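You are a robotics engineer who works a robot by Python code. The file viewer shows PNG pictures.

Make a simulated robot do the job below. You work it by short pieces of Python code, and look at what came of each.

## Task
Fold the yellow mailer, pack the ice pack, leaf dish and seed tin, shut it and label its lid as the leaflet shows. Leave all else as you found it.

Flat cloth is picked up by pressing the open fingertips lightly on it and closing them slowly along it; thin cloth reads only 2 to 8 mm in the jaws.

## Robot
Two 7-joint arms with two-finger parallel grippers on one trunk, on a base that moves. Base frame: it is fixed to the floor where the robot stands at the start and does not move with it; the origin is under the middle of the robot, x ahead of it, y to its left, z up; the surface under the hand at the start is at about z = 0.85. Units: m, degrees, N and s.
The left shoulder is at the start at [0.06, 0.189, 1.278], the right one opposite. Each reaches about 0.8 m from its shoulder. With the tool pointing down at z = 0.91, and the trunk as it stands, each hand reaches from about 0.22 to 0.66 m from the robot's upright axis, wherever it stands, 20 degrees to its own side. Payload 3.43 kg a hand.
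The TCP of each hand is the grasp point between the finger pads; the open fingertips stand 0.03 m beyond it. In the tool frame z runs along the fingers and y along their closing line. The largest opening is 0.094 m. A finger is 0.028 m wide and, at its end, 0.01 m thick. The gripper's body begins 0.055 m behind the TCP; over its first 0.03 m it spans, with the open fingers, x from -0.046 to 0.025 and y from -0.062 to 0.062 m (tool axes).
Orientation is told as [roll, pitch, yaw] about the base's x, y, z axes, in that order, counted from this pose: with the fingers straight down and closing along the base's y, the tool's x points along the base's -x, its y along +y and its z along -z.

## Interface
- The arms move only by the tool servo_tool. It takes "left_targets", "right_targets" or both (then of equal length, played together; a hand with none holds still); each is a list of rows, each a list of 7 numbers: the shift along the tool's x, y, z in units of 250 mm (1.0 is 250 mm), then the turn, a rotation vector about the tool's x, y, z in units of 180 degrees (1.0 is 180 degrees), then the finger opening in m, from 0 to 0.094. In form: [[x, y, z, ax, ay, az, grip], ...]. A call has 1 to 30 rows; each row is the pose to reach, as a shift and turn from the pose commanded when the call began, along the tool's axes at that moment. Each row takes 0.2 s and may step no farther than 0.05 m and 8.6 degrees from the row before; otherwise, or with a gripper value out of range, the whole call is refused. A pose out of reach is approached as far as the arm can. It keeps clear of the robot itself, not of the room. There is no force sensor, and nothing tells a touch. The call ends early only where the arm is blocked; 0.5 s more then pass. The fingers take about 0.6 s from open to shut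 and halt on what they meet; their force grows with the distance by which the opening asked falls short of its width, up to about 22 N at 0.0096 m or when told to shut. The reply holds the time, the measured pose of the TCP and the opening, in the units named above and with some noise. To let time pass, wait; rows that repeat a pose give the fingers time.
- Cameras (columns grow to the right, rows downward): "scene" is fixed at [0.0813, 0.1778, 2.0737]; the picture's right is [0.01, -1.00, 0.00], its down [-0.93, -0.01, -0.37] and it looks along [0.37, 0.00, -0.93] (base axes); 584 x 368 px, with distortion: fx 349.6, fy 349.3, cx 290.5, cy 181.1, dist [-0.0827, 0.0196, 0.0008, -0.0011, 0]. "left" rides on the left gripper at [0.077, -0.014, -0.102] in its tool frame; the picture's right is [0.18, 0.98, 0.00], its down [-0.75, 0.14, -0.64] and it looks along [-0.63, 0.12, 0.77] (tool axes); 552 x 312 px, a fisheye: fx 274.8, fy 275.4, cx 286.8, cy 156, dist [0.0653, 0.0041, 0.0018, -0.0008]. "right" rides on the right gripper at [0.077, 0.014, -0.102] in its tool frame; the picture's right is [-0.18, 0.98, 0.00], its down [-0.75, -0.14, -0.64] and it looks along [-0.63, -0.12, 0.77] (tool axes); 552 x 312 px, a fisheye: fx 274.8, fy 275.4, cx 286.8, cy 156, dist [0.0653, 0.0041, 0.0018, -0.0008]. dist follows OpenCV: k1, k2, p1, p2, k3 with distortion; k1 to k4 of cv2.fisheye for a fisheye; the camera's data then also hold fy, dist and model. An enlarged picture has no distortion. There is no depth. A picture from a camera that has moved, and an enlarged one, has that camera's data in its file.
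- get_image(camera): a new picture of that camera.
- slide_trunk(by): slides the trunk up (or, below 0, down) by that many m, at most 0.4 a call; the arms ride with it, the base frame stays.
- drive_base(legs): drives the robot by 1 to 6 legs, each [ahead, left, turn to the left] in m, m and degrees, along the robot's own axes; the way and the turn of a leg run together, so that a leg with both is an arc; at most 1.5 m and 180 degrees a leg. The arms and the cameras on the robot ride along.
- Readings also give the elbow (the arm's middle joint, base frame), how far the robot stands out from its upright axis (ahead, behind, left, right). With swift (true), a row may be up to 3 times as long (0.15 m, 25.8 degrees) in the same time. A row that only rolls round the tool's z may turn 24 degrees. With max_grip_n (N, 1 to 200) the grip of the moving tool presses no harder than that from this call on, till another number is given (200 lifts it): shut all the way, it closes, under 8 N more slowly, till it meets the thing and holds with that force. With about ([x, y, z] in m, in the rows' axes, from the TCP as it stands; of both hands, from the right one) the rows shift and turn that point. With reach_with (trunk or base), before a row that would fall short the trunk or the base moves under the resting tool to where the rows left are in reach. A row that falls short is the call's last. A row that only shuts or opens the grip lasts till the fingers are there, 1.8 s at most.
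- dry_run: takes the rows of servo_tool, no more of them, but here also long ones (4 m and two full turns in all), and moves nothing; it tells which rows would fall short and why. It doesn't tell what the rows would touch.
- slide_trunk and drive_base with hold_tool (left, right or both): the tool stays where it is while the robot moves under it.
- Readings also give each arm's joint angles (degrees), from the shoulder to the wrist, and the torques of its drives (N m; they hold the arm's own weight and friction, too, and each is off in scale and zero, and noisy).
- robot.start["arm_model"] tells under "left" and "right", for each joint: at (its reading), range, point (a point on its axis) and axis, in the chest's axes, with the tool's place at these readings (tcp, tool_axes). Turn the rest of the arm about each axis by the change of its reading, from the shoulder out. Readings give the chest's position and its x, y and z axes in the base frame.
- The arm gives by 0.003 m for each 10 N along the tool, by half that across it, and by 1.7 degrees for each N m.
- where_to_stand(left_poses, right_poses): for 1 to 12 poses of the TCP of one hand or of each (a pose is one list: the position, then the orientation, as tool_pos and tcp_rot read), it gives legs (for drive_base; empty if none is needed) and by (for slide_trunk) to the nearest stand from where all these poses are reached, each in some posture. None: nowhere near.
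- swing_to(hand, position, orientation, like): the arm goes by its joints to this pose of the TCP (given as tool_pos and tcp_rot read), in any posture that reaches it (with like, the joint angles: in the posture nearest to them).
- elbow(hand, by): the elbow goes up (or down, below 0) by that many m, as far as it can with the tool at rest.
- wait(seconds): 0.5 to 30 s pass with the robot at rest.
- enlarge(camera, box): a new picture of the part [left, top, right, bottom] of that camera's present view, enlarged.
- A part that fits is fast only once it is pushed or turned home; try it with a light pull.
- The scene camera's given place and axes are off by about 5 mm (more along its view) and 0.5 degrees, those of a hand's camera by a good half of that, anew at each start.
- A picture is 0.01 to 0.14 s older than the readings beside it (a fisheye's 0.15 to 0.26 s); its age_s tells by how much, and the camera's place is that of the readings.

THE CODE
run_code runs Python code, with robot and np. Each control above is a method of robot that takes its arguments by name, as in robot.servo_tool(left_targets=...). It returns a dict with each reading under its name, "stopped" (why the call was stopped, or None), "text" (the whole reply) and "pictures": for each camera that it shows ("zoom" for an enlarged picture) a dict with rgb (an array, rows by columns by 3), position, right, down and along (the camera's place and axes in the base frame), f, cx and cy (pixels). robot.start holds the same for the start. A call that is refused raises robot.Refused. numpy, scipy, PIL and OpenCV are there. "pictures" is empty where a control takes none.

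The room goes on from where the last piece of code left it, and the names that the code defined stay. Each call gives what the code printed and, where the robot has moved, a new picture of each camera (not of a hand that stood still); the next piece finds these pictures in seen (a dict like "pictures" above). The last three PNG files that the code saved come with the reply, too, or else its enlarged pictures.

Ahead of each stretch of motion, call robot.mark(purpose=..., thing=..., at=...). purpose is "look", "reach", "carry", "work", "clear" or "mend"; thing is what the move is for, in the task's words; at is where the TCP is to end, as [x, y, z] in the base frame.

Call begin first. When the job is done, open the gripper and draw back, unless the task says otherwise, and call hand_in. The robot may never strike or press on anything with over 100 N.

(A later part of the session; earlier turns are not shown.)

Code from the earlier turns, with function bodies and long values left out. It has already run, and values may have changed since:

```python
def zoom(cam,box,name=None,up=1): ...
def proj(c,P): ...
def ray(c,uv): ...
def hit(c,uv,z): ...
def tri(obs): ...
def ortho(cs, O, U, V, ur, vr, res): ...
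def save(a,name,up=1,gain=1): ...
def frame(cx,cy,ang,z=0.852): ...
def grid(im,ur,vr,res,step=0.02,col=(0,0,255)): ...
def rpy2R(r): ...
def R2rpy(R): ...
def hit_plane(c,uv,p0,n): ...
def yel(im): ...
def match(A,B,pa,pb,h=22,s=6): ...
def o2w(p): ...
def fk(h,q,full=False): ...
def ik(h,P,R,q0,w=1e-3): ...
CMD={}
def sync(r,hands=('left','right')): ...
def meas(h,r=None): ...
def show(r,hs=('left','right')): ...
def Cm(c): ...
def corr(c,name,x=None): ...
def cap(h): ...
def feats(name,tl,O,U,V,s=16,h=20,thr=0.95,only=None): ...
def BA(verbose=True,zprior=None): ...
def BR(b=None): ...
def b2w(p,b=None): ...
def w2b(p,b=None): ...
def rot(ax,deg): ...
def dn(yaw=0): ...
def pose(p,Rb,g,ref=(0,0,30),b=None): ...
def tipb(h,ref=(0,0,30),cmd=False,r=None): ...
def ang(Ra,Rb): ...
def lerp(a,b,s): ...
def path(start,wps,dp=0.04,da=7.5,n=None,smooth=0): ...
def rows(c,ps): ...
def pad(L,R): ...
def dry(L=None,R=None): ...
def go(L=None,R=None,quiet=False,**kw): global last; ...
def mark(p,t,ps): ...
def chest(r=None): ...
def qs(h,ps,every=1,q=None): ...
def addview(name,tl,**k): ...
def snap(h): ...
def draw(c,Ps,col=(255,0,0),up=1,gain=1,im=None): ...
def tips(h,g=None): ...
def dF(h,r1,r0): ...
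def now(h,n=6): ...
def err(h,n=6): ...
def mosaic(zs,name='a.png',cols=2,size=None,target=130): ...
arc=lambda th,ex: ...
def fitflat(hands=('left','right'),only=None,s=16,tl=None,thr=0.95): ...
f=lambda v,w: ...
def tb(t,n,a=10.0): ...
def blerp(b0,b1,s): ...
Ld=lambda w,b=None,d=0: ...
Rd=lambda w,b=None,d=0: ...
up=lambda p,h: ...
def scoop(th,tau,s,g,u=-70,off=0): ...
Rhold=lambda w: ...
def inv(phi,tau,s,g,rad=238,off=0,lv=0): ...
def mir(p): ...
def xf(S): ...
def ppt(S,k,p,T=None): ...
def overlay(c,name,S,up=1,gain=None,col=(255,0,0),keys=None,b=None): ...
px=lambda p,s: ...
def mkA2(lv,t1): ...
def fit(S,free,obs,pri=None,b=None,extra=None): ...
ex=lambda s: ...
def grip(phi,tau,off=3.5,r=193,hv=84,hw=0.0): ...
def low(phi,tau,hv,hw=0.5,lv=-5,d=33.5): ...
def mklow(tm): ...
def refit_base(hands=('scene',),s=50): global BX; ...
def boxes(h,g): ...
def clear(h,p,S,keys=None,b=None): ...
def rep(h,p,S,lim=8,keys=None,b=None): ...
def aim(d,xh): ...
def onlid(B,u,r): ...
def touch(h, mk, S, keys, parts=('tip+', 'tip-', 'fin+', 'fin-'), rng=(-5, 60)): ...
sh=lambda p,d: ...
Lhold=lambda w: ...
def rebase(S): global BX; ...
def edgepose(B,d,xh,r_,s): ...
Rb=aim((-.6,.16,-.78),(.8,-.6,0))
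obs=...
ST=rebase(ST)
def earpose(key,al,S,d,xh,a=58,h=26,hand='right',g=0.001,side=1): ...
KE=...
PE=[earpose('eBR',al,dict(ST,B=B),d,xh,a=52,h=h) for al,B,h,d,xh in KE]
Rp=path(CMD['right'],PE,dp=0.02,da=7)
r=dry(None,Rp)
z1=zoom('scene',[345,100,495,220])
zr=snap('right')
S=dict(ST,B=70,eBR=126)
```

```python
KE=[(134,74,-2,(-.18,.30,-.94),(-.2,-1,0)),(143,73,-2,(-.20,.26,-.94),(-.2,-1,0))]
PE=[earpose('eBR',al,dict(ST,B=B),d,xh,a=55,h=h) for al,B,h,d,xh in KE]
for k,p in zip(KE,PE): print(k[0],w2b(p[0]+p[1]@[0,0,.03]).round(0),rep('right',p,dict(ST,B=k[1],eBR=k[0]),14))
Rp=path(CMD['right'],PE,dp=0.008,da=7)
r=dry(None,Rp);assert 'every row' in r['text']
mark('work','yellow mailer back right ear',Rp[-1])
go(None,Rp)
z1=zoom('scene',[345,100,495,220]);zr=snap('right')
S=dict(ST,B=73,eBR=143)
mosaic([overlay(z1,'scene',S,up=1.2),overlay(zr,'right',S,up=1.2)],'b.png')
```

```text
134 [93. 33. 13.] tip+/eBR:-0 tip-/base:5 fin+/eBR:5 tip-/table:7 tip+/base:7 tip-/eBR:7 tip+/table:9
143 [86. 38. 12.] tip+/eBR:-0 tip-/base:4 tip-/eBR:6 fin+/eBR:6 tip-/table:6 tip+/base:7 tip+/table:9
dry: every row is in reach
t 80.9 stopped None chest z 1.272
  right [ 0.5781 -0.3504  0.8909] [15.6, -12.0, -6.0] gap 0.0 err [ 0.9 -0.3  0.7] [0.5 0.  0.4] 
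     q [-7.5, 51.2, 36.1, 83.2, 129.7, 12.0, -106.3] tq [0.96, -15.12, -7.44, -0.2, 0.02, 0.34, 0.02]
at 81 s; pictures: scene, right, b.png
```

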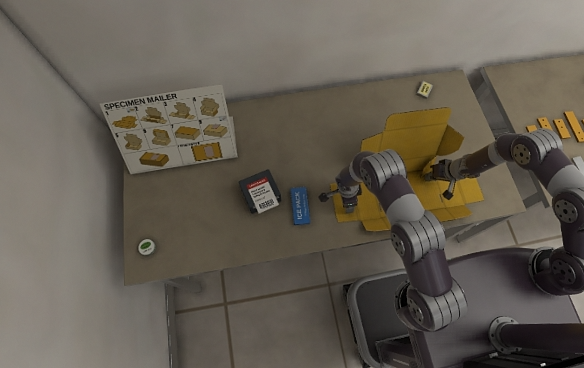

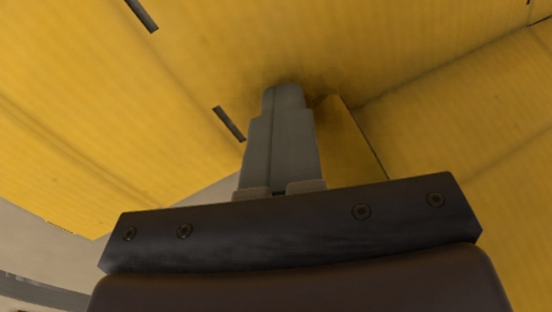

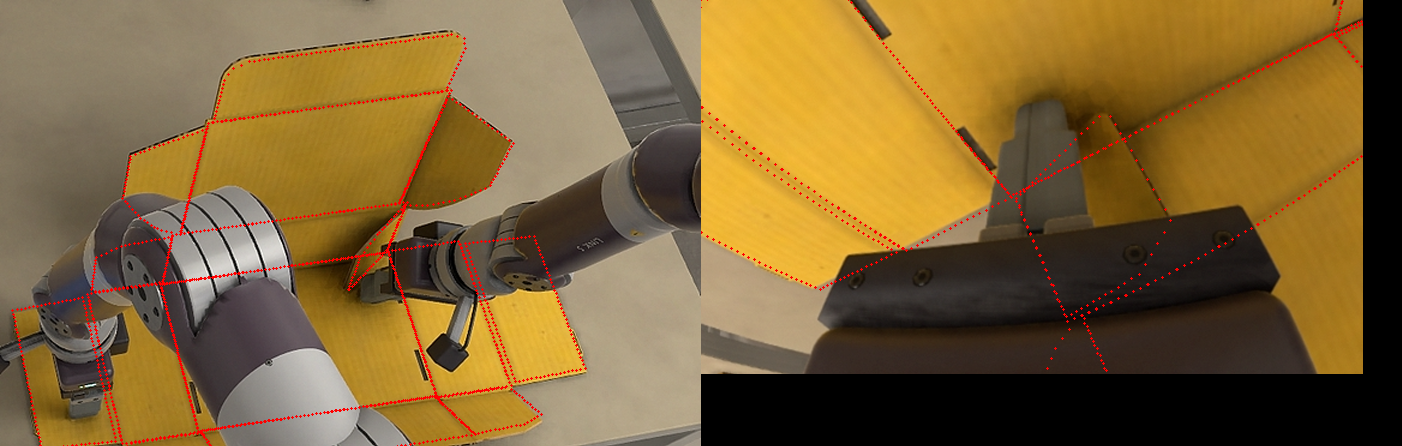

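```python
def wallpose(F,d,xh,u=62,r_=58,hand='right'):
    s=dict(ST,F=F);R_,t_=xf(s)['F'];P=ppt(s,'F',(u,-81-r_,1))[0];n=-R_[:,2];Rb=aim(d,xh)
    return touch(hand,lambda o:pose(P+n*o,Rb,0.001),s,['F'],rng=(-30,70))
ST['eBR']=80
XF=(-.55,-.83,0)
KF=[(42,(-.36,.24,-.9),56),(54,(-.36,.2,-.91),54),(66,(-.36,.16,-.92),52),(78,(-.36,.12,-.92),52),(90,(-.35,.08,-.93),52),(102,(-.34,.06,-.94),54),(114,(-.32,.04,-.95),56),(125,(-.3,.02,-.95),58),(133,(-.3,.0,-.95),58),(138,(-.3,.0,-.95),58)]
PF=[wallpose(F,d,XF,r_=r_) for F,d,r_ in KF]
for k,p in zip(KF,PF): print(k[0],w2b(p[0]+p[1]@[0,0,.03]).round(0),rep('right',p,dict(ST,F=k[0]),14))
Rl=aim((-.3,.25,-.92),(-.3,-1,0))
ent=(PF[0][0]+BR()@[0,-.006,0],PF[0][1],0.001)
wp=[pose([108,24,17],aim((-.22,.28,-.93),(-.2,-1,0)),0.001),pose([140,-2,30],Rl,0.001),pose([125,-70,72],Rl,0.001),pose([85,-150,78],ent[1],0.001),pose([72,-165,52],ent[1],0.001),ent]
Ra=path(CMD['right'],wp,dp=0.028,smooth=1)
for p in Ra: print(w2b(p[0]+p[1]@[0,0,.03]).round(0),rep('right',p,ST,12))
Rb_=path(ent,PF,dp=0.018)
print(len(Ra),len(Rb_));dry(None,Ra+Rb_);qs('right',Ra+Rb_,3)
```

```text
42 [  62. -149.    9.] fin+/F:0 tip-/table:5 fin-/F:9 tip+/table:9 tip+/F:13
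54 [  62. -140.   25.] fin+/F:-0 fin-/F:8 tip+/F:9
66 [  62. -128.   37.] fin+/F:0 tip+/F:6 fin-/F:8 tip-/F:13
78 [  62. -115.   47.] fin+/F:-0 tip+/F:4 fin-/F:8 tip-/F:10
90 [  62. -101.   53.] fin+/F:0 tip+/F:1 tip-/F:7 fin-/F:7
102 [ 62. -87.  57.] tip+/F:0 tip-/F:5 fin+/F:5 fin-/F:9
114 [ 62. -73.  59.] tip+/F:0 tip-/F:4 fin+/F:10 fin-/F:12
125 [ 62. -60.  57.] tip+/F:0 tip-/F:3
133 [ 62. -51.  53.] tip+/F:0 tip-/F:2
138 [ 62. -46.  48.] tip+/F:-0 tip-/F:1
[107.  24.  18.] fin-/eBR:-2 car-/eBR:4 tip-/eBR:6 fin+/eBR:9 tip-/base:10 car+/eBR:10 tip-/table:12
[125.   8.  25.] tip-/eBR:-6 tip+/eBR:0 fin+/eBR:0 fin-/eBR:0
[134. -11.  36.] tip+/eBR:10 tip-/eBR:11
[133. -33.  49.] 
[128. -54.  62.] 
[124. -69.  70.] 
[120. -77.  73.] 
[117. -83.  73.] 
[114. -88.  74.] 
[110. -94.  74.] 
[ 107. -100.   75.] 
[ 104. -106.   75.] 
[ 102. -112.   76.] 
[  99. -118.   76.] 
[  96. -125.   77.] 
[  93. -132.   77.] 
[  90. -138.   77.] 
[  86. -146.   76.] 
[  80. -155.   67.] 
[  74. -162.   55.] tip+/F:12
[  71. -163.   48.] tip+/F:12
[  70. -161.   44.] 
[  69. -160.   40.] 
[  68. -158.   36.] 
[  67. -157.   32.] 
[  66. -157.   28.] fin+/F:9
[  65. -156.   24.] fin+/F:7 tip+/F:12
[  64. -155.   21.] fin+/F:6
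[  63. -155.   17.] fin+/F:7
[  62. -155.   13.] fin+/F:7 tip-/table:8
[  62. -155.    9.] tip-/table:5 fin+/F:7 tip+/table:9
31 8
dry: right hand would fall short: row 9, 10, 11, 12, 13, 14, 15, 16, 17, 18, 19, 20, 21, 22 (row 9: joint 3, 5 at its end (1 is at the shoulder); short by 0.008 m and 7.0 degrees; another posture of the arm reaches the last pose; with reach_with the robot looks for a place from which the rows are in reach)
right 0 [  -4.   47.   41.   85.  132.   15. -111.] 0.0 0.0
right 3 [   4.   37.   45.   98.  130.   23. -113.] 0.0 0.0
right 6 [  -1.   25.   55.  106.  149.   29. -118.] 0.0 0.0
right 9 [ -10.   -7.   94.   87.  163.   20. -100.] 1.0 0.8
right 10 [-10.  -8.  94.  88. 163.  20. -92.] 4.2 3.7
right 11 [-11.  -9.  94.  89. 163.  19. -85.] 7.3 6.4
right 12 [-12. -10.  94.  90. 163.  17. -77.] 10.2 9.1
right 13 [-14. -11.  94.  90. 163.  15. -68.] 12.7 11.7
right 14 [-15. -12.  94.  90. 163.  11. -59.] 14.6 14.1
right 15 [-18. -13.  94.  89. 163.   7. -49.] 15.8 16.2
right 16 [-21. -14.  94.  88. 163.   1. -39.] 16.0 18.0
right 18 [-48.  -3.  94.  85.  85. -25.  78.] 0.0 0.0
right 21 [-48.   3.  94.  85.  57. -27.  93.] 0.0 0.0
right 24 [-39.   7.  94.  87.  23. -33.  97.] 0.0 0.0
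right 27 [-26.  11.  94.  85.  -4. -36.  88.] 0.0 0.0
right 30 [-14.  17.  91.  82. -30. -33.  79.] 0.0 0.0
right 33 [-10.  20.  72.  91. -51. -24.  95.] 0.0 0.0
right 36 [ -9.  36.  43.  99. -77. -18. 121.] 0.0 0.0
right 38 [ -8.  49.  24. 101. -96. -17. 140.] 0.0 0.0
at 81 s; pictures: scene
```

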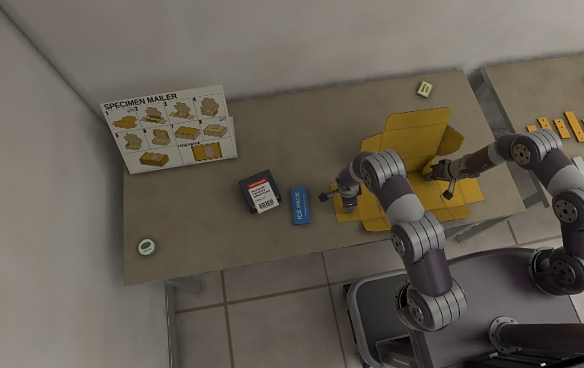

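```python
XF=(-.3,-.95,0)
KF=[(42,(-.45,.08,-.89),64),(54,(-.45,.07,-.89),58),(66,(-.44,.06,-.9),54),(78,(-.43,.05,-.9),52),(90,(-.42,.04,-.9),52),(102,(-.40,.02,-.92),54),(114,(-.38,.0,-.92),56),(125,(-.36,.0,-.93),58),(133,(-.35,.0,-.94),58),(138,(-.35,.0,-.94),58)]
PF=[wallpose(F,d,XF,u=55,r_=r_) for F,d,r_ in KF]
for k,p in zip(KF,PF): print(k[0],w2b(p[0]+p[1]@[0,0,.03]).round(0),rep('right',p,dict(ST,F=k[0]),10))
Rl=aim((-.38,.16,-.91),(-.25,-1,0));Re=aim(KF[0][1],XF)
ent=(PF[0][0]+BR()@[0,-.007,0],PF[0][1],0.001)
wp=[pose([112,26,17],aim((-.25,.24,-.93),(-.2,-1,0)),0.001),pose([146,-2,28],Rl,0.001),pose([125,-80,70],Re,0.001),pose([80,-158,72],Re,0.001),pose([64,-168,45],Re,0.001),ent]
Ra=path(CMD['right'],wp,dp=0.028,smooth=1)
for p in Ra: print(w2b(p[0]+p[1]@[0,0,.03]).round(0),rep('right',p,ST,12))
Rb_=path(ent,PF,dp=0.016)
print(len(Ra),len(Rb_));dry(None,Ra+Rb_);qs('right',Ra+Rb_,3)
```

```text
42 [  55. -154.   16.] fin+/F:0 fin-/F:4
54 [  55. -142.   28.] fin+/F:-0 fin-/F:4 tip+/F:7
66 [  55. -129.   39.] fin+/F:-0 fin-/F:4 tip+/F:5 tip-/F:9
78 [  55. -115.   47.] fin+/F:0 tip+/F:3 fin-/F:5 tip-/F:7
90 [ 55. -98.  53.] fin+/F:-0 tip+/F:0 tip-/F:3 fin-/F:3
102 [ 55. -85.  57.] tip+/F:-0 tip-/F:1 fin+/F:4 fin-/F:5
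114 [ 55. -71.  58.] tip+/F:-0 tip-/F:1 fin+/F:9 fin-/F:9
125 [ 55. -58.  56.] tip+/F:-0 tip-/F:-0
133 [ 55. -50.  51.] tip-/F:-0 tip+/F:-0
138 [ 55. -46.  48.] tip-/F:0 tip+/F:1
[108.  27.  17.] fin-/eBR:-5 car-/eBR:-1 tip-/eBR:4 car+/eBR:6 fin+/eBR:6 tip-/base:9 tip-/table:11
[128.  12.  22.] fin+/eBR:-5 tip-/eBR:-4 tip+/eBR:-3 fin-/eBR:-1 car+/eBR:9
[140.  -6.  31.] tip+/eBR:2 tip-/eBR:9 fin+/eBR:11
[139. -28.  42.] 
[133. -51.  55.] 
[125. -75.  65.] 
[114. -98.  70.] 
[ 101. -121.   71.] 
[  88. -143.   69.] tip-/F:11
[  75. -158.   60.] tip-/F:9 tip+/F:9
[  64. -164.   40.] tip+/F:10
[  55. -161.   16.] fin+/F:7 tip-/table:10 fin-/F:12
12 9
dry: every row is in reach
right 0 [  -3.   52.   33.   88.  122.   16. -103.] 0.0 0.0
right 3 [  9.  51.  26. 102. 100.  25. -91.] 0.0 0.0
right 6 [  7.  41.  34. 113. 109.  29. -99.] 0.0 0.0
right 9 [  -2.   35.   49.  114.  130.   35. -113.] 0.0 0.0
right 12 [  -7.   43.   49.  105.  134.   36. -111.] 0.0 0.0
right 15 [ -7.  42.  39. 108. 122.  29. -98.] 0.0 0.0
right 18 [ -7.  49.  23. 109. 101.  23. -76.] 0.0 0.0
right 20 [ -8.  55.  15. 107.  91.  20. -64.] 0.0 0.0
at 81 s; pictures: scene
```

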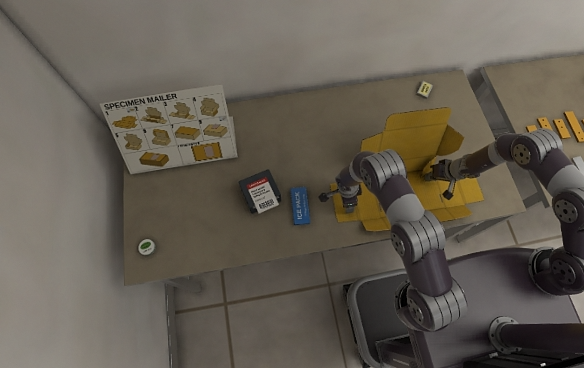

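```python
mark('reach','yellow mailer front wall',Ra[-1])
go(None,Ra,quiet=True)
mark('work','yellow mailer front wall',Rb_[-1])
go(None,Rb_)
z1=zoom('scene',[345,125,495,245]);zr=snap('right')
S=dict(ST,F=136)
mosaic([overlay(z1,'scene',S,up=1.2),overlay(zr,'right',S,up=1.2)],'b.png')
```

```text
t 86.1 stopped None chest z 1.2774
  right [ 0.4973 -0.336   0.9275] [20.0, 6.4, -6.6] gap 0.0 err [-0.7 -0.9  1. ] [0.4 0.7 0.6] 
     q [-7.2, 54.4, 16.7, 105.7, 89.5, 20.8, -63.1] tq [1.55, -15.28, -7.37, -0.87, 0.43, -0.18, 0.02]
at 86 s; pictures: scene, right, b.png
```

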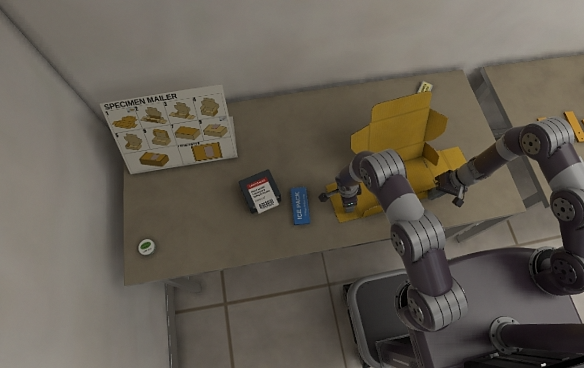

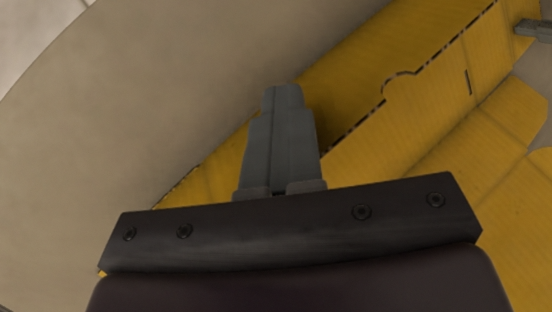

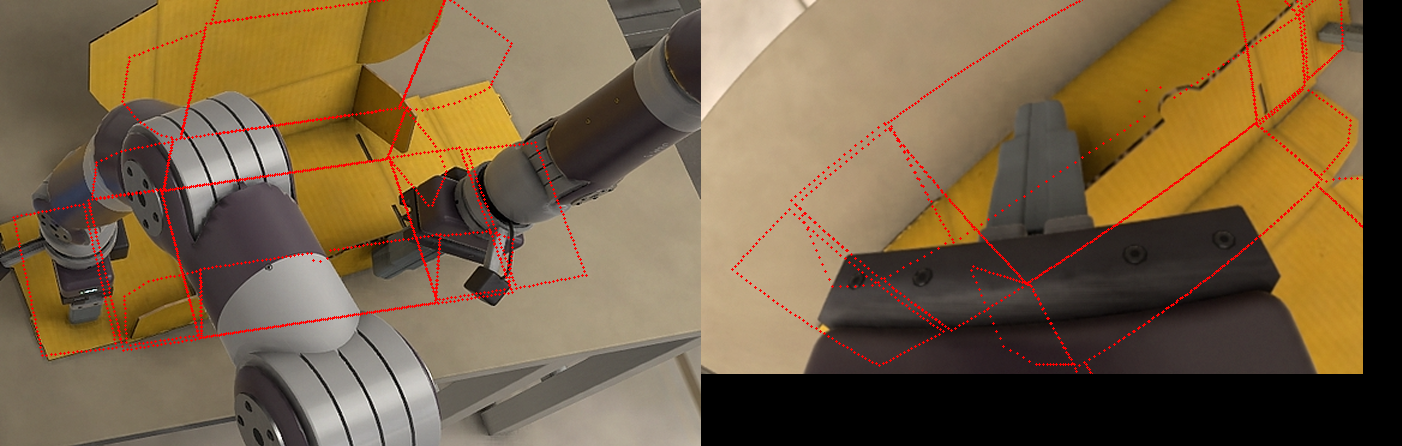

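```python
z2=zoom('scene',[325,85,485,235]);zl=snap('left')
obs=[(z1,'scene',px(p,1.2),k,q_) for p,k,q_ in(((90,43),'wL',(-181.5,286,1)),((89,93),'wL',(-181.5,227,1)),((492,82),'IR',(283,75.4,2)),((52,360),'IL',(-283,-75.4,2)),((366,147),'base',(118.5,43,2)),((361,65),'B',(116,159,1)),((415,115),'eBR',(198.5,139.6,1)),((133,320),'eFL',(-198.5,-139.6,1)))]
obs+=[(zr,'right',px(np.array(p)-[701,0],1.2),k,q_) for p,k,q_ in(((1164,121),'F',(10,-157,1)),((1199,89),'F',(-10,-157,1)),((1263,98),'base',(-118.5,43,2)))]
S=fit(dict(ST,F=100,yaw=8,dv=35,du=-10),['du','dv','yaw','B','F','eBR'],obs)
mosaic([overlay(z2,'scene',S,up=1.2),overlay(zr,'right',S,up=1.2),overlay(zl,'left',S,up=1.2)],'b.png')
```

```text
{'du': -21.2, 'dv': 33.5, 'yaw': 8.5, 'B': 66.6, 'F': 97.6, 'eBR': 77.9} res [1.7 2.2 1.8 3.3 2.5 3.3 1.2 5.4 1.1 1.1 1.6]
at 86 s; pictures: b.png
```

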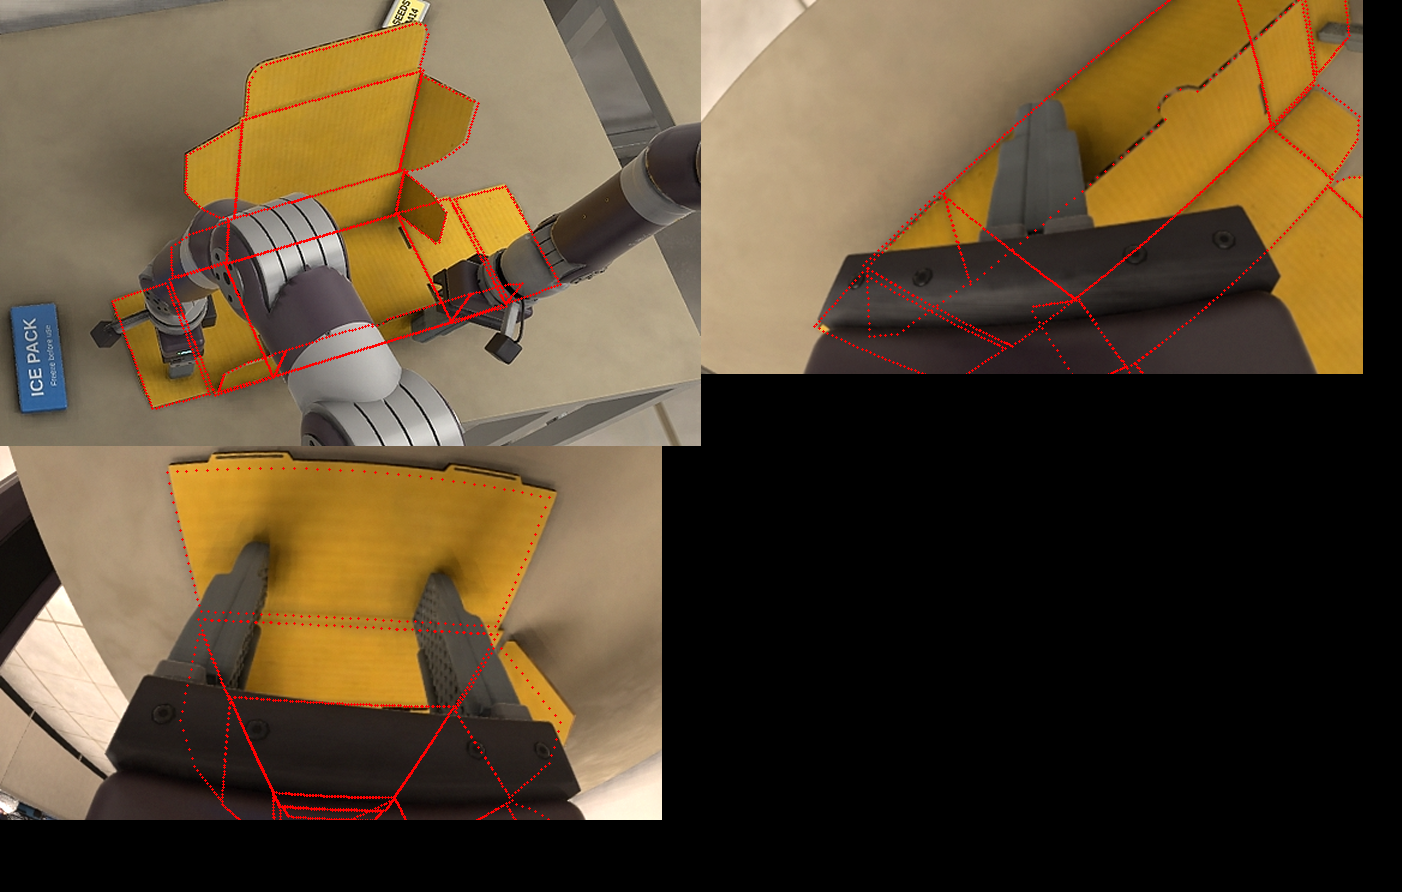

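```python
ST=rebase(S);print(tipb('right'),tipb('right',cmd=True),(BR().T@CMD['right'][1]).round(2))
XF=(-.4,-.92,0)
KF=[(101,(-.36,-.10,-.93),44,51),(106,(-.35,-.22,-.91),36,52),(113,(-.33,-.30,-.89),28,52),(121,(-.32,-.33,-.89),22,51),(128,(-.32,-.32,-.89),20,49),(134,(-.32,-.29,-.9),20,48),(139,(-.32,-.26,-.91),20,47)]
PF=[wallpose(F,d,XF,u=u,r_=r_) for F,d,u,r_ in KF]
for k,p in zip(KF,PF): print(k[0],w2b(p[0]+p[1]@[0,0,.03]).round(0),rep('right',p,dict(ST,F=k[0]),14))
Rp=[tuple(CMD['right'])]+path(CMD['right'],PF,dp=0.009,da=6)
Lp=[up(CMD['left'],-0.0045)]
r=dry(Lp,Rp);assert 'every row' in r['text']
mark('work','yellow mailer front wall',Rp[-1])
go(Lp,Rp)
z2=zoom('scene',[325,85,485,235]);zr=snap('right')
S=dict(ST,F=137)
mosaic([overlay(z2,'scene',S,up=1.2),overlay(zr,'right',S,up=1.2)],'b.png')
```

```text
[ 51.9196 -89.8654  49.4849] [ 51.5611 -88.6065  48.3557] [[-0.41 -0.85 -0.35]
 [-0.91  0.41  0.05]
 [ 0.1   0.33 -0.94]]
101 [ 44. -88.  54.] fin+/F:-0 tip+/F:0 tip-/F:4 fin-/F:4
106 [ 36. -84.  56.] fin+/F:0 tip+/F:1 tip-/F:4 fin-/F:4
113 [ 28. -77.  56.] tip+/F:0 fin+/F:0 tip-/F:3 fin-/F:4
121 [ 22. -69.  53.] tip+/F:0 fin+/F:2 tip-/F:3 fin-/F:5
128 [ 20. -63.  49.] tip+/F:-0 tip-/F:2 fin+/F:5 fin-/F:7
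134 [ 20. -58.  46.] tip+/F:0 tip-/F:1 fin+/F:7 fin-/F:10
139 [ 20. -54.  42.] tip+/F:0 tip-/F:1 fin+/F:10 fin-/F:11
dry: every row is in reach
t 88.2 stopped None chest z 1.2757
  left [ 0.4968 -0.0254  0.8855] [0.3, -7.2, -81.1] gap 0.0691 err [ 0.6  3.3 13.3] [ 0.8 -0.2  0.5] 
     q [10.0, 63.6, 15.8, 86.9, -154.1, -16.6, 53.1] tq [0.73, -0.83, 1.71, 2.03, -0.43, -0.21, -0.19]
  right [ 0.5286 -0.2918  0.9199] [12.7, 21.7, -1.7] gap 0.0 err [-1.7 -0.2  0.6] [0.1 0.7 0.4] 
     q [-12.1, 74.7, -5.7, 88.4, 31.5, 41.7, -0.2] tq [0.01, -17.88, -7.97, -1.49, 0.6, -0.51, -0.01]
at 88 s; pictures: scene, right, b.png
```

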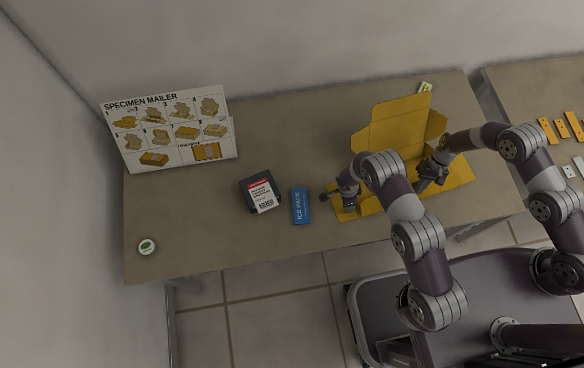

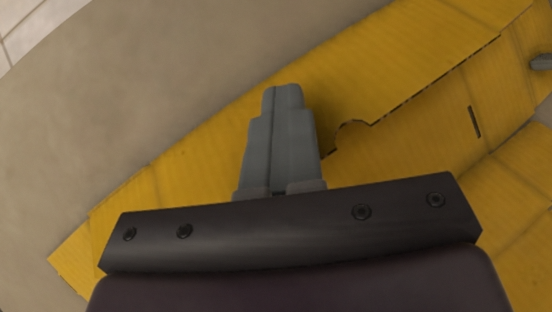

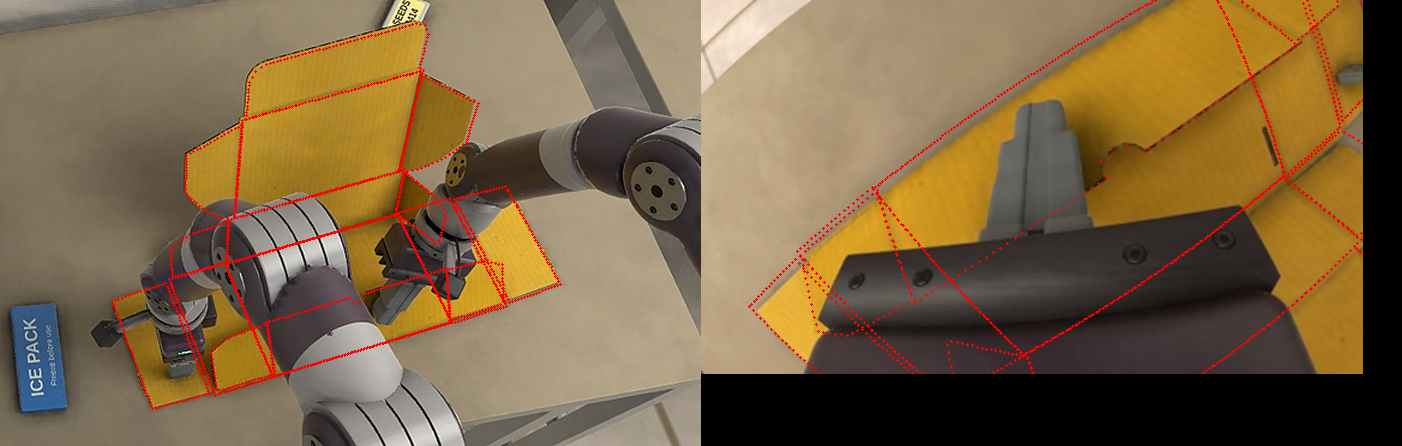

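```python
pl=wallpose(143,(-.32,-.24,-.91),XF,u=20,r_=47)
Re=aim((-.36,-.04,-.93),(-.3,-.95,0))
KE=[(0,80,22,(-.36,-.04,-.93)),(18,86,18,(-.36,-.06,-.93)),(38,89,15,(-.36,-.08,-.93)),(58,89,13,(-.36,-.1,-.93)),(78,87,10,(-.35,-.12,-.93)),(98,83,7,(-.33,-.14,-.93)),(114,80,4,(-.31,-.16,-.94)),(128,78,3,(-.29,-.18,-.94)),(138,77,3,(-.27,-.2,-.94)),(145,76,3,(-.26,-.2,-.94))]
PE=[earpose('eFR',al,dict(ST,F=F),d,(-.3,-.95,0),a=54,h=h+3) for al,F,h,d in KE]
PE[0]=(PE[0][0]+(BR()@[0,-.005,0]),PE[0][1],0.001)
for k,p in zip(KE,PE): print(k[0],w2b(p[0]+p[1]@[0,0,.03]).round(0),rep('right',p,dict(ST,F=k[1],eFR=k[0]),10))
Ra=[pl]+path(pl,[pose([30,-82,52],aim((-.33,-.2,-.92),XF),0.001),pose([70,-114,42],Re,0.001),pose([150,-122,24],Re,0.001),PE[0]],dp=0.028,smooth=1)
for p in Ra[3:]: print(w2b(p[0]+p[1]@[0,0,.03]).round(0),rep('right',p,dict(ST,F=78),10))
Rb_=path(PE[0],PE[1:],dp=0.018,da=7)
r=dry(None,Ra+Rb_);assert 'every row' in r['text']
mark('reach','yellow mailer front right ear',Ra[-1])
go([tuple(CMD['left'])]*3+[up(CMD['left'],0.003)],Ra,quiet=True)
zr0=snap('right')
mark('work','yellow mailer front right ear',Rb_[-1])
go(None,Rb_)
z2=zoom('scene',[325,85,485,235]);zr=snap('right')
S=dict(ST,F=77,eFR=144)
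mosaic([overlay(zr0,'right',dict(ST,F=80),up=1.2),overlay(zr,'right',S,up=1.2),overlay(z2,'scene',S,up=1.2)],'b.png')
```

```text
0 [ 175. -118.   21.] fin+/eFR:5 fin-/eFR:10
18 [180. -87.  22.] fin+/eFR:0 tip+/eFR:4 fin-/eFR:9
38 [175. -63.  19.] fin+/eFR:-0 tip+/eFR:1 tip-/eFR:10
58 [163. -44.  18.] fin+/eFR:0 tip+/eFR:1 tip-/SR:10
78 [144. -31.  17.] tip+/eFR:0 fin+/eFR:1 tip-/SR:9 car+/eFR:9
98 [128. -27.  18.] tip+/eFR:0 fin+/eFR:2 tip-/eFR:9 tip-/SR:10
114 [115. -27.  18.] tip+/eFR:0 fin+/eFR:5 motor/eBR:7 tip-/eFR:8 tip-/SR:10
128 [100. -31.  18.] tip+/eFR:-0 tip-/eFR:5 fin+/eFR:5 motor/eBR:8 tip-/base:10
138 [ 92. -36.  18.] tip+/eFR:0 tip-/eFR:4 fin+/eFR:7 tip-/base:10
145 [ 86. -40.  17.] tip+/eFR:0 tip-/eFR:3 fin+/eFR:9 tip-/base:10
[  58. -103.   45.] fin+/F:-10 fin-/F:-9 tip+/F:-5 tip-/F:-4
[  79. -113.   40.] fin+/F:-4 fin-/F:-1 tip+/F:1 tip-/F:4 fin-/eFR:8 car-/F:10
[ 102. -117.   35.] fin+/F:-0 fin-/F:4 fin+/eFR:4 fin-/eFR:4 tip+/F:6
[ 127. -120.   29.] fin+/eFR:3 fin-/eFR:7 fin+/F:7 tip+/eFR:10
[ 151. -120.   24.] fin+/eFR:4 fin-/eFR:8 car+/eFR:9 car-/eFR:9
[ 175. -118.   21.] fin+/eFR:2 fin-/eFR:8
dry: every row is in reach
t 93.7 stopped None chest z 1.2768
  right [ 0.5633 -0.3505  0.8963] [12.1, 15.6, 2.6] gap 0.0 err [ 2.3 -0.9  0.6] [0.4 0.3 0.1] 
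     q [-5.2, 75.6, -1.9, 84.5, 25.9, 37.3, -7.7] tq [0.72, -17.05, -7.23, -0.08, 0.22, 0.41, -0.04]
at 94 s; pictures: scene, right, b.png
```

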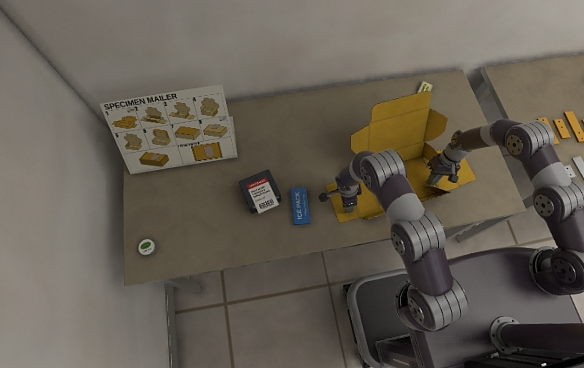

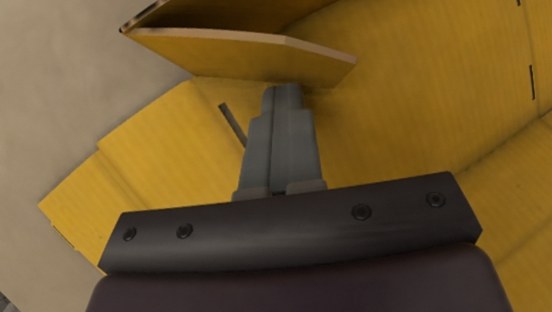

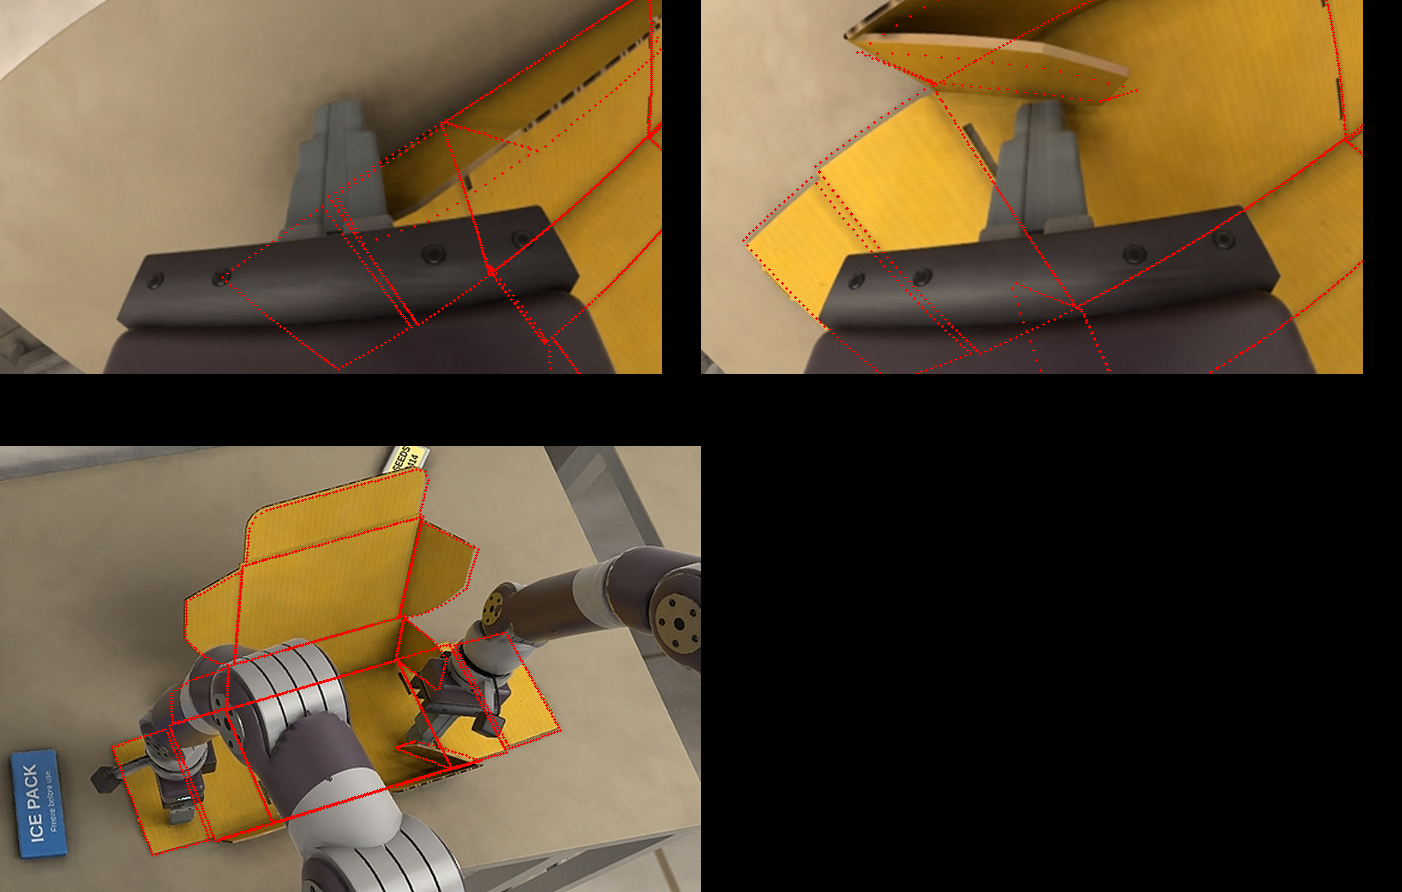

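```python
ST.update(F=73,eFR=78,eBR=78,B=67)
pl=earpose('eFR',147,dict(ST,F=71),(-.26,-.2,-.94),(-.3,-.95,0),a=54,h=6)
Rhold=lambda w:pose([243,0,w],rot('v',6)@dn(0),0.04,ref=(0,0,30))
Rv=aim((-.3,-.08,-.95),(-.15,-1,0))
Rhold=lambda w:pose([243,-5,w],dn(0),0.035)
Rp=[pl]+path(pl,[pose([112,-30,19],aim((-.3,-.15,-.94),(-.3,-.95,0)),0.001),pose([160,-22,22],Rv,0.005),pose([225,-8,20],rot('v',4)@dn(0),0.03),Rhold(8)],dp=0.026,smooth=1)+[Rhold(1),Rhold(-4.5)]
for p in Rp: print('R',w2b(p[0]+p[1]@[0,0,.03]).round(0),rep('right',p,ST,6,keys=['eFR','eBR','wR','F','lid']))
KE=[(0,67,24,(.55,.16,-.82),(-.85,-.5,0)),(18,80,18,(.50,.24,-.83),(-.8,-.6,0)),(38,86,15,(.44,.30,-.85),(-.7,-.7,0)),(58,86,13,(.38,.32,-.87),(-.55,-.83,0)),(78,84,10,(.34,.32,-.88),(-.4,-.92,0)),(98,79,5,(.30,.30,-.9),(-.25,-.97,0)),(114,75,1,(.28,.27,-.92),(-.1,-1,0)),(126,73,0,(.27,.24,-.93),(0,-1,0)),(136,72,0,(.26,.22,-.94),(0.05,-1,0)),(146,71,0,(.26,.20,-.94),(0.1,-1,0))]
PL=[earpose('eBL',al,dict(ST,B=B),d,xh,a=53,h=h,hand='left') for al,B,h,d,xh in KE]
PL[0]=(PL[0][0]+(BR()@[0,.005,.004]),PL[0][1],0.001)
for k,p in zip(KE,PL): print(k[0],w2b(p[0]+p[1]@[0,0,.03]).round(0),rep('left',p,dict(ST,B=k[1],eBL=k[0]),8))
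l0=up(CMD['left'],0.022);Rm=aim((.4,.1,-.91),(-.95,-.3,0))
La=[l0]+path(l0,[pose([-240,70,35],Rm,0.02),pose([-228,140,32],aim(KE[0][3],KE[0][4]),0.001),PL[0]],dp=0.03,smooth=1)
for p in La: print('L',w2b(p[0]+p[1]@[0,0,.03]).round(0),rep('left',p,ST,10))
Lb=path(PL[0],PL[1:],dp=0.018,da=7)
print(len(Rp),len(La),len(Lb));dry(None,Rp);dry(La+Lb,[Rp[-1]]);qs('left',La+Lb,4)
print(w2b([0.47,0.27,0.9]),w2b([0.54,0.12,0.87]))
```

```text
R [ 84. -44.  20.] 
R [105. -35.  20.] car-/eFR:-9 fin-/eFR:-1
R [126. -28.  20.] fin+/eFR:-6 tip-/eFR:-6 fin-/eFR:-4 car+/eFR:-2 tip+/eFR:3 car-/eFR:4
R [149. -24.  21.] fin+/eFR:-1 tip+/eFR:1 car+/eFR:5
R [172. -19.  21.] 
R [197. -14.  21.] 
R [221.  -9.  17.] 
R [243.  -5.   8.] 
R [243.  -5.   1.] tip+/table:1 tip-/table:1
R [243.  -5.  -4.] tip+/table:-4 tip-/table:-4
0 [-174.  134.   11.] tip+/table:1 car-/eBL:3 fin-/eBL:3 tip-/table:3
18 [-180.   93.   17.] fin-/eBL:-0 car-/eBL:6 tip-/SL:8
38 [-175.   65.   17.] fin-/eBL:0 tip-/eBL:6 tip+/SL:7 car-/eBL:7
58 [-163.   45.   17.] fin-/eBL:0 tip-/eBL:4 tip+/SL:6 car-/eBL:8
78 [-145.   33.   16.] fin-/eBL:-0 tip-/eBL:0 tip+/SL:6
98 [-127.   29.   16.] tip-/eBL:-0 fin-/eBL:2 tip+/SL:7
114 [-112.   29.   16.] tip-/eBL:-0 fin-/eBL:4 tip+/SL:7 tip+/base:7 tip+/eBL:8
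126 [-102.   32.   16.] tip-/eBL:-0 fin-/eBL:6 tip+/eBL:8 tip+/base:8
136 [-93.  36.  16.] tip-/eBL:-0 tip+/eBL:6 fin-/eBL:7
146 [-86.  41.  15.] tip-/eBL:0 tip+/eBL:6 tip+/base:8
L [-228.   -4.   17.] 
L [-230.   13.   21.] 
L [-233.   30.   25.] 
L [-236.   47.   29.] 
L [-238.   66.   33.] 
L [-236.   88.   34.] 
L [-232.  114.   33.] 
L [-222.  133.   29.] 
L [-201.  137.   21.] 
L [-174.  134.   11.] tip+/table:1 car-/eBL:3 fin-/eBL:3 tip-/table:3
10 10 12
dry: every row is in reach
dry: every row is in reach
left 0 [  10.   62.   16.   88. -154.  -18.   53.] 0.0 0.0
left 4 [  18.   69.   11.   74. -135.  -34.   54.] 0.0 0.0
left 8 [  17.   87.    2.   54. -129.  -47.   73.] 0.0 0.0
left 12 [  14.   68.   20.   72. -101.  -32.   50.] 0.0 0.0
left 16 [  6.  53.  38.  79. -64. -23.  42.] 0.0 0.0
left 20 [ -4.  61.  21.  88. -66. -14.  79.] 0.0 0.0
left 21 [ -6.  68.   8.  91. -82. -13. 103.] 0.0 0.0
[-525.4091   58.0898   50.    ] [-361.5737   81.7111   20.    ]
at 94 s; pictures: scene
```

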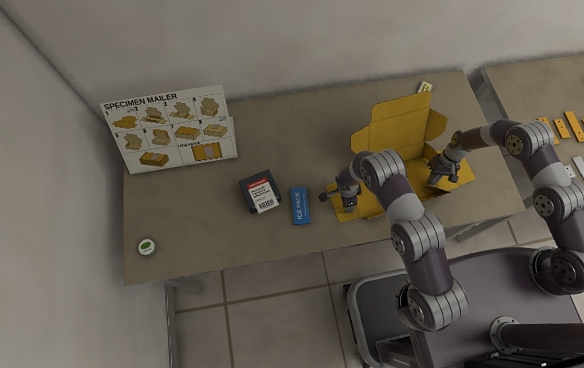

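```python
PL[0]=up(PL[0],0.005)
La=[l0]+path(l0,[pose([-240,70,35],Rm,0.02),pose([-228,140,32],aim(KE[0][3],KE[0][4]),0.001),PL[0]],dp=0.03,smooth=1)
Lb=path(PL[0],PL[1:],dp=0.018,da=7)
mark('reach','yellow mailer right side panel and back left ear',La[-1])
go([tuple(CMD['left'])]*8+La,Rp,quiet=True)
zl0=snap('left')
mark('work','yellow mailer back left ear',Lb[-1])
go(Lb)
z2=zoom('scene',[325,85,485,235]);zl=snap('left')
S=dict(ST,B=71,eBL=145)
mosaic([overlay(zl0,'left',ST,up=1.2),overlay(zl,'left',S,up=1.2),overlay(z2,'scene',S,up=1.2),overlay(snap('right'),'right',S,up=1.2)],'b.png')
```

```text
t 101.5 stopped None chest z 1.2755
  left [ 0.5728 -0.1488  0.8959] [-17.0, -9.6, 25.3] gap 0.0 err [0.3 0.8 2.7] [-0.2 -0.1 -0.1] 
     q [-6.1, 68.4, 5.6, 93.5, -78.7, -12.7, 99.3] tq [0.91, -14.61, -7.91, -1.99, 0.18, -0.36, -0.1]
at 101 s; pictures: scene, right, left, b.png
```

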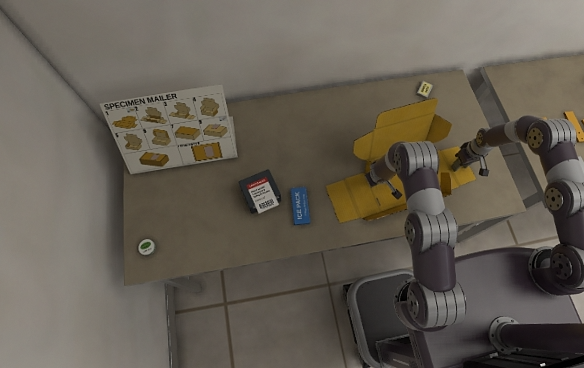

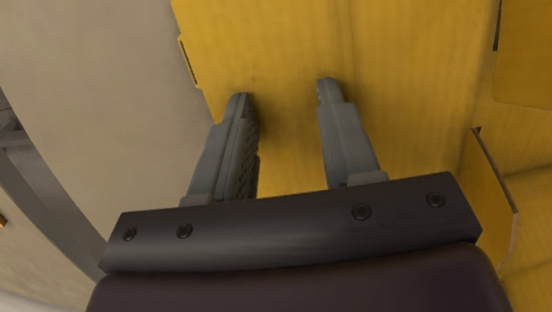

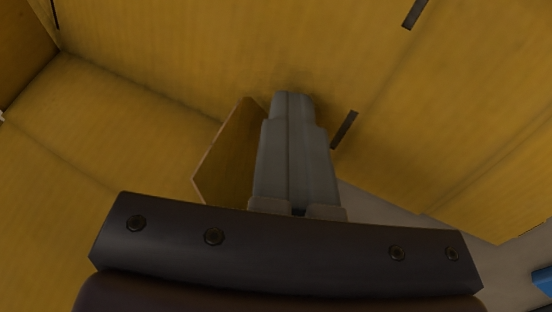

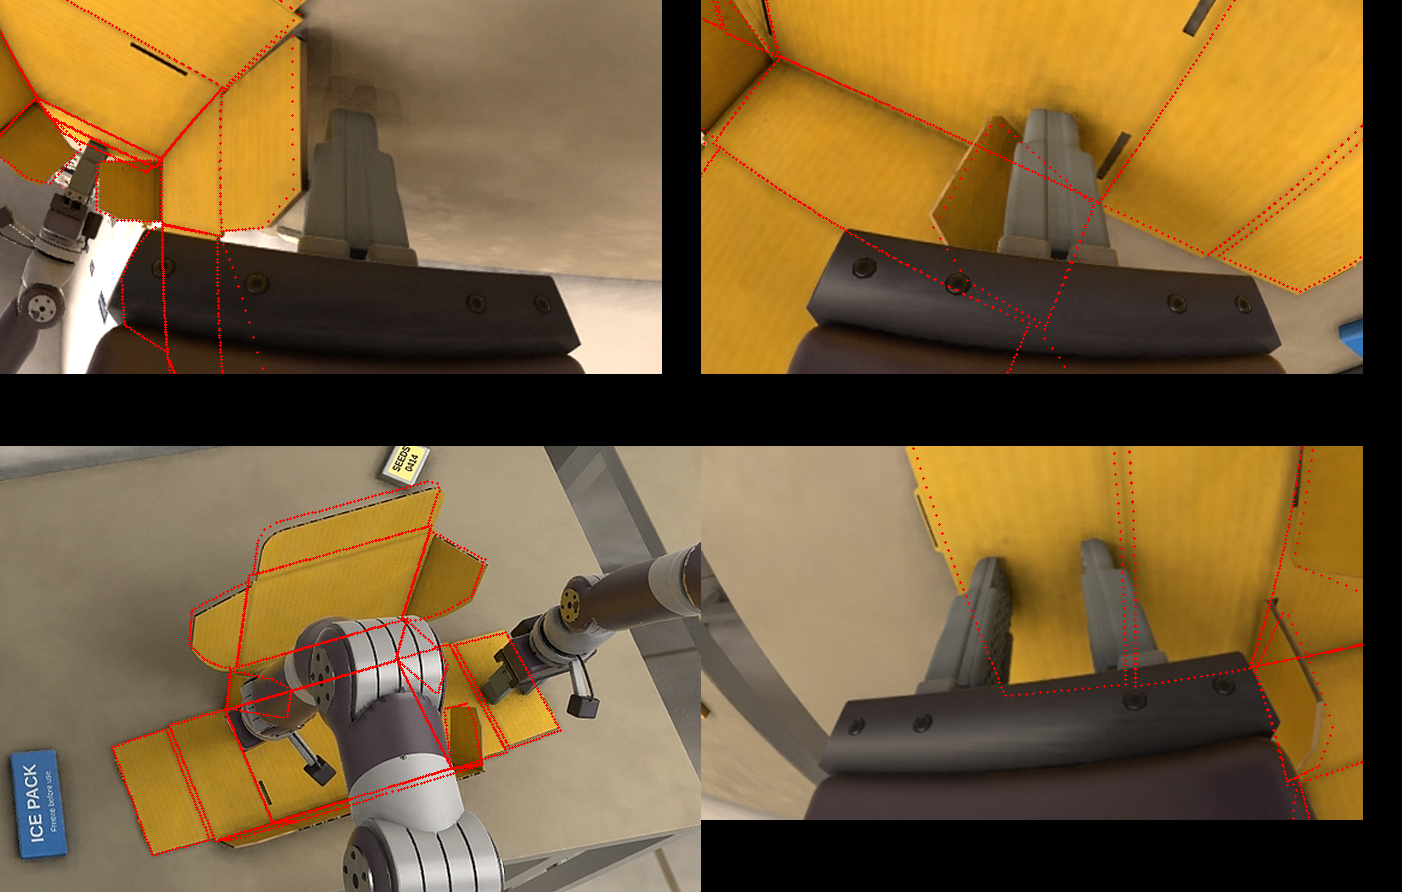

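```python
ST.update(eBL=78,B=68,F=72)
XL=(0.1,-1,0)
KE=[(0,72,24,(.40,-.0,-.92)),(18,84,18,(.40,-.04,-.92)),(38,89,15,(.40,-.07,-.92)),(58,89,13,(.39,-.1,-.92)),(78,85,10,(.37,-.12,-.92)),(98,80,7,(.35,-.14,-.93)),(114,76,4,(.33,-.16,-.93)),(128,73,3,(.31,-.18,-.93)),(138,72,3,(.3,-.19,-.94)),(147,71,3,(.29,-.2,-.94))]
PL=[earpose('eFL',al,dict(ST,F=F),d,XL,a=54,h=h+3,hand='left') for al,F,h,d in KE]
PL[0]=(PL[0][0]+(BR()@[0,-.006,0]),PL[0][1],0.001)
for k,p in zip(KE,PL): print(k[0],w2b(p[0]+p[1]@[0,0,.03]).round(0),rep('left',p,dict(ST,F=k[1],eFL=k[0]),8))
Rm=aim((.38,.06,-.92),XL)
La=path(CMD['left'],[pose([-114,28,17],aim((.3,.2,-.93),XL),0.001),pose([-160,5,22],Rm,0.001),pose([-222,-55,25],Rm,0.001),pose([-230,-112,25],Rm,0.001),PL[0]],dp=0.028,smooth=1)
for p in La: print('L',w2b(p[0]+p[1]@[0,0,.03]).round(0),rep('left',p,ST,10))
Lb=path(PL[0],PL[1:],dp=0.018,da=7)
dry(La+Lb);qs('left',La+Lb,4)
```

```text
0 [-176. -124.   17.] fin-/eFL:6
18 [-179.  -86.   22.] fin-/eFL:-0 tip-/eFL:2 fin+/eFL:6 tip+/eFL:7
38 [-175.  -63.   19.] tip-/eFL:0 fin-/eFL:1 tip+/eFL:8
58 [-164.  -44.   18.] tip-/eFL:0 fin-/eFL:1
78 [-145.  -32.   18.] tip-/eFL:-0 fin-/eFL:1
98 [-126.  -28.   20.] tip-/eFL:-0 fin-/eFL:2
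114 [-113.  -29.   21.] tip-/eFL:0 fin-/eFL:4
128 [-100.  -33.   22.] tip-/eFL:0 tip+/eFL:7 fin-/eFL:7
138 [-91. -38.  21.] tip-/eFL:-0 tip+/eFL:5 fin-/eFL:7
147 [-84. -44.  20.] tip-/eFL:0 tip+/eFL:4
L [-109.   30.   17.] fin+/eBL:-5 car+/eBL:-4 car-/eBL:5 tip+/eBL:5 fin-/eBL:6 tip+/base:9
L [-131.   19.   19.] fin-/eBL:-9 tip-/eBL:-4 fin+/eBL:-2 tip+/eBL:-1 car-/eBL:3
L [-153.    7.   21.] tip-/eBL:9 fin-/eBL:9
L [-173.   -9.   23.] 
L [-192.  -26.   24.] 
L [-209.  -45.   24.] 
L [-221.  -66.   25.] 
L [-226.  -90.   25.] 
L [-220. -109.   24.] 
L [-201. -119.   21.] fin-/eFL:4 tip-/eFL:8
L [-176. -124.   17.] fin-/eFL:6 fin+/eFL:9
dry: every row is in reach
left 0 [ -2.  67.   8.  95. -78. -16.  95.] 0.0 0.0
left 4 [  14.   66.    6.  103. -100.  -23.   99.] 0.0 0.0
left 8 [ 21.  56.  23. 109. -79. -23.  68.] 0.0 0.0
left 12 [ 13.  62.  13. 108. -94. -23.  92.] 0.0 0.0
left 16 [   6.   72.   -1.   99. -127.  -28.  133.] 0.0 0.0
left 20 [  -5.   73.   -4.   96. -138.  -29.  156.] 0.0 0.0
at 101 s; pictures: scene
```

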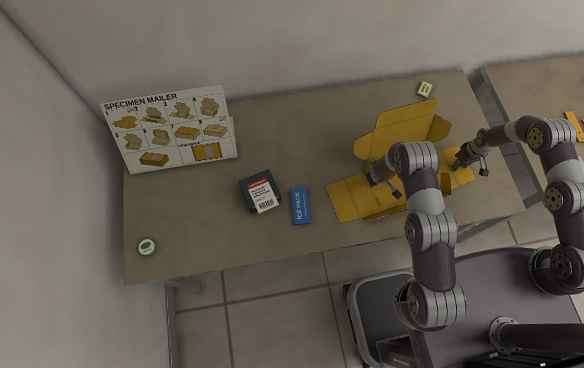

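```python
mark('reach','yellow mailer front left ear',La[-1])
go(La,quiet=True)
zl0=snap('left')
mark('work','yellow mailer front left ear',Lb[-1])
go(Lb)
z2=zoom('scene',[325,85,485,235]);zl=snap('left')
S=dict(ST,F=71,eFL=143)
mosaic([overlay(zl,'left',S,up=1.2),overlay(z2,'scene',S,up=1.2)],'b.png')
```

```text
t 107.1 stopped None chest z 1.2757
  left [ 0.5033 -0.1702  0.8989] [-16.5, 12.5, 19.0] gap 0.0 err [-0.2  1.6  0.6] [-0.1 -0.1  0.2] 
     q [-5.2, 73.8, -5.6, 98.3, -137.4, -28.4, 154.9] tq [1.02, -15.02, -7.29, -1.2, 0.13, -0.56, -0.08]
at 107 s; pictures: scene, left, b.png
```

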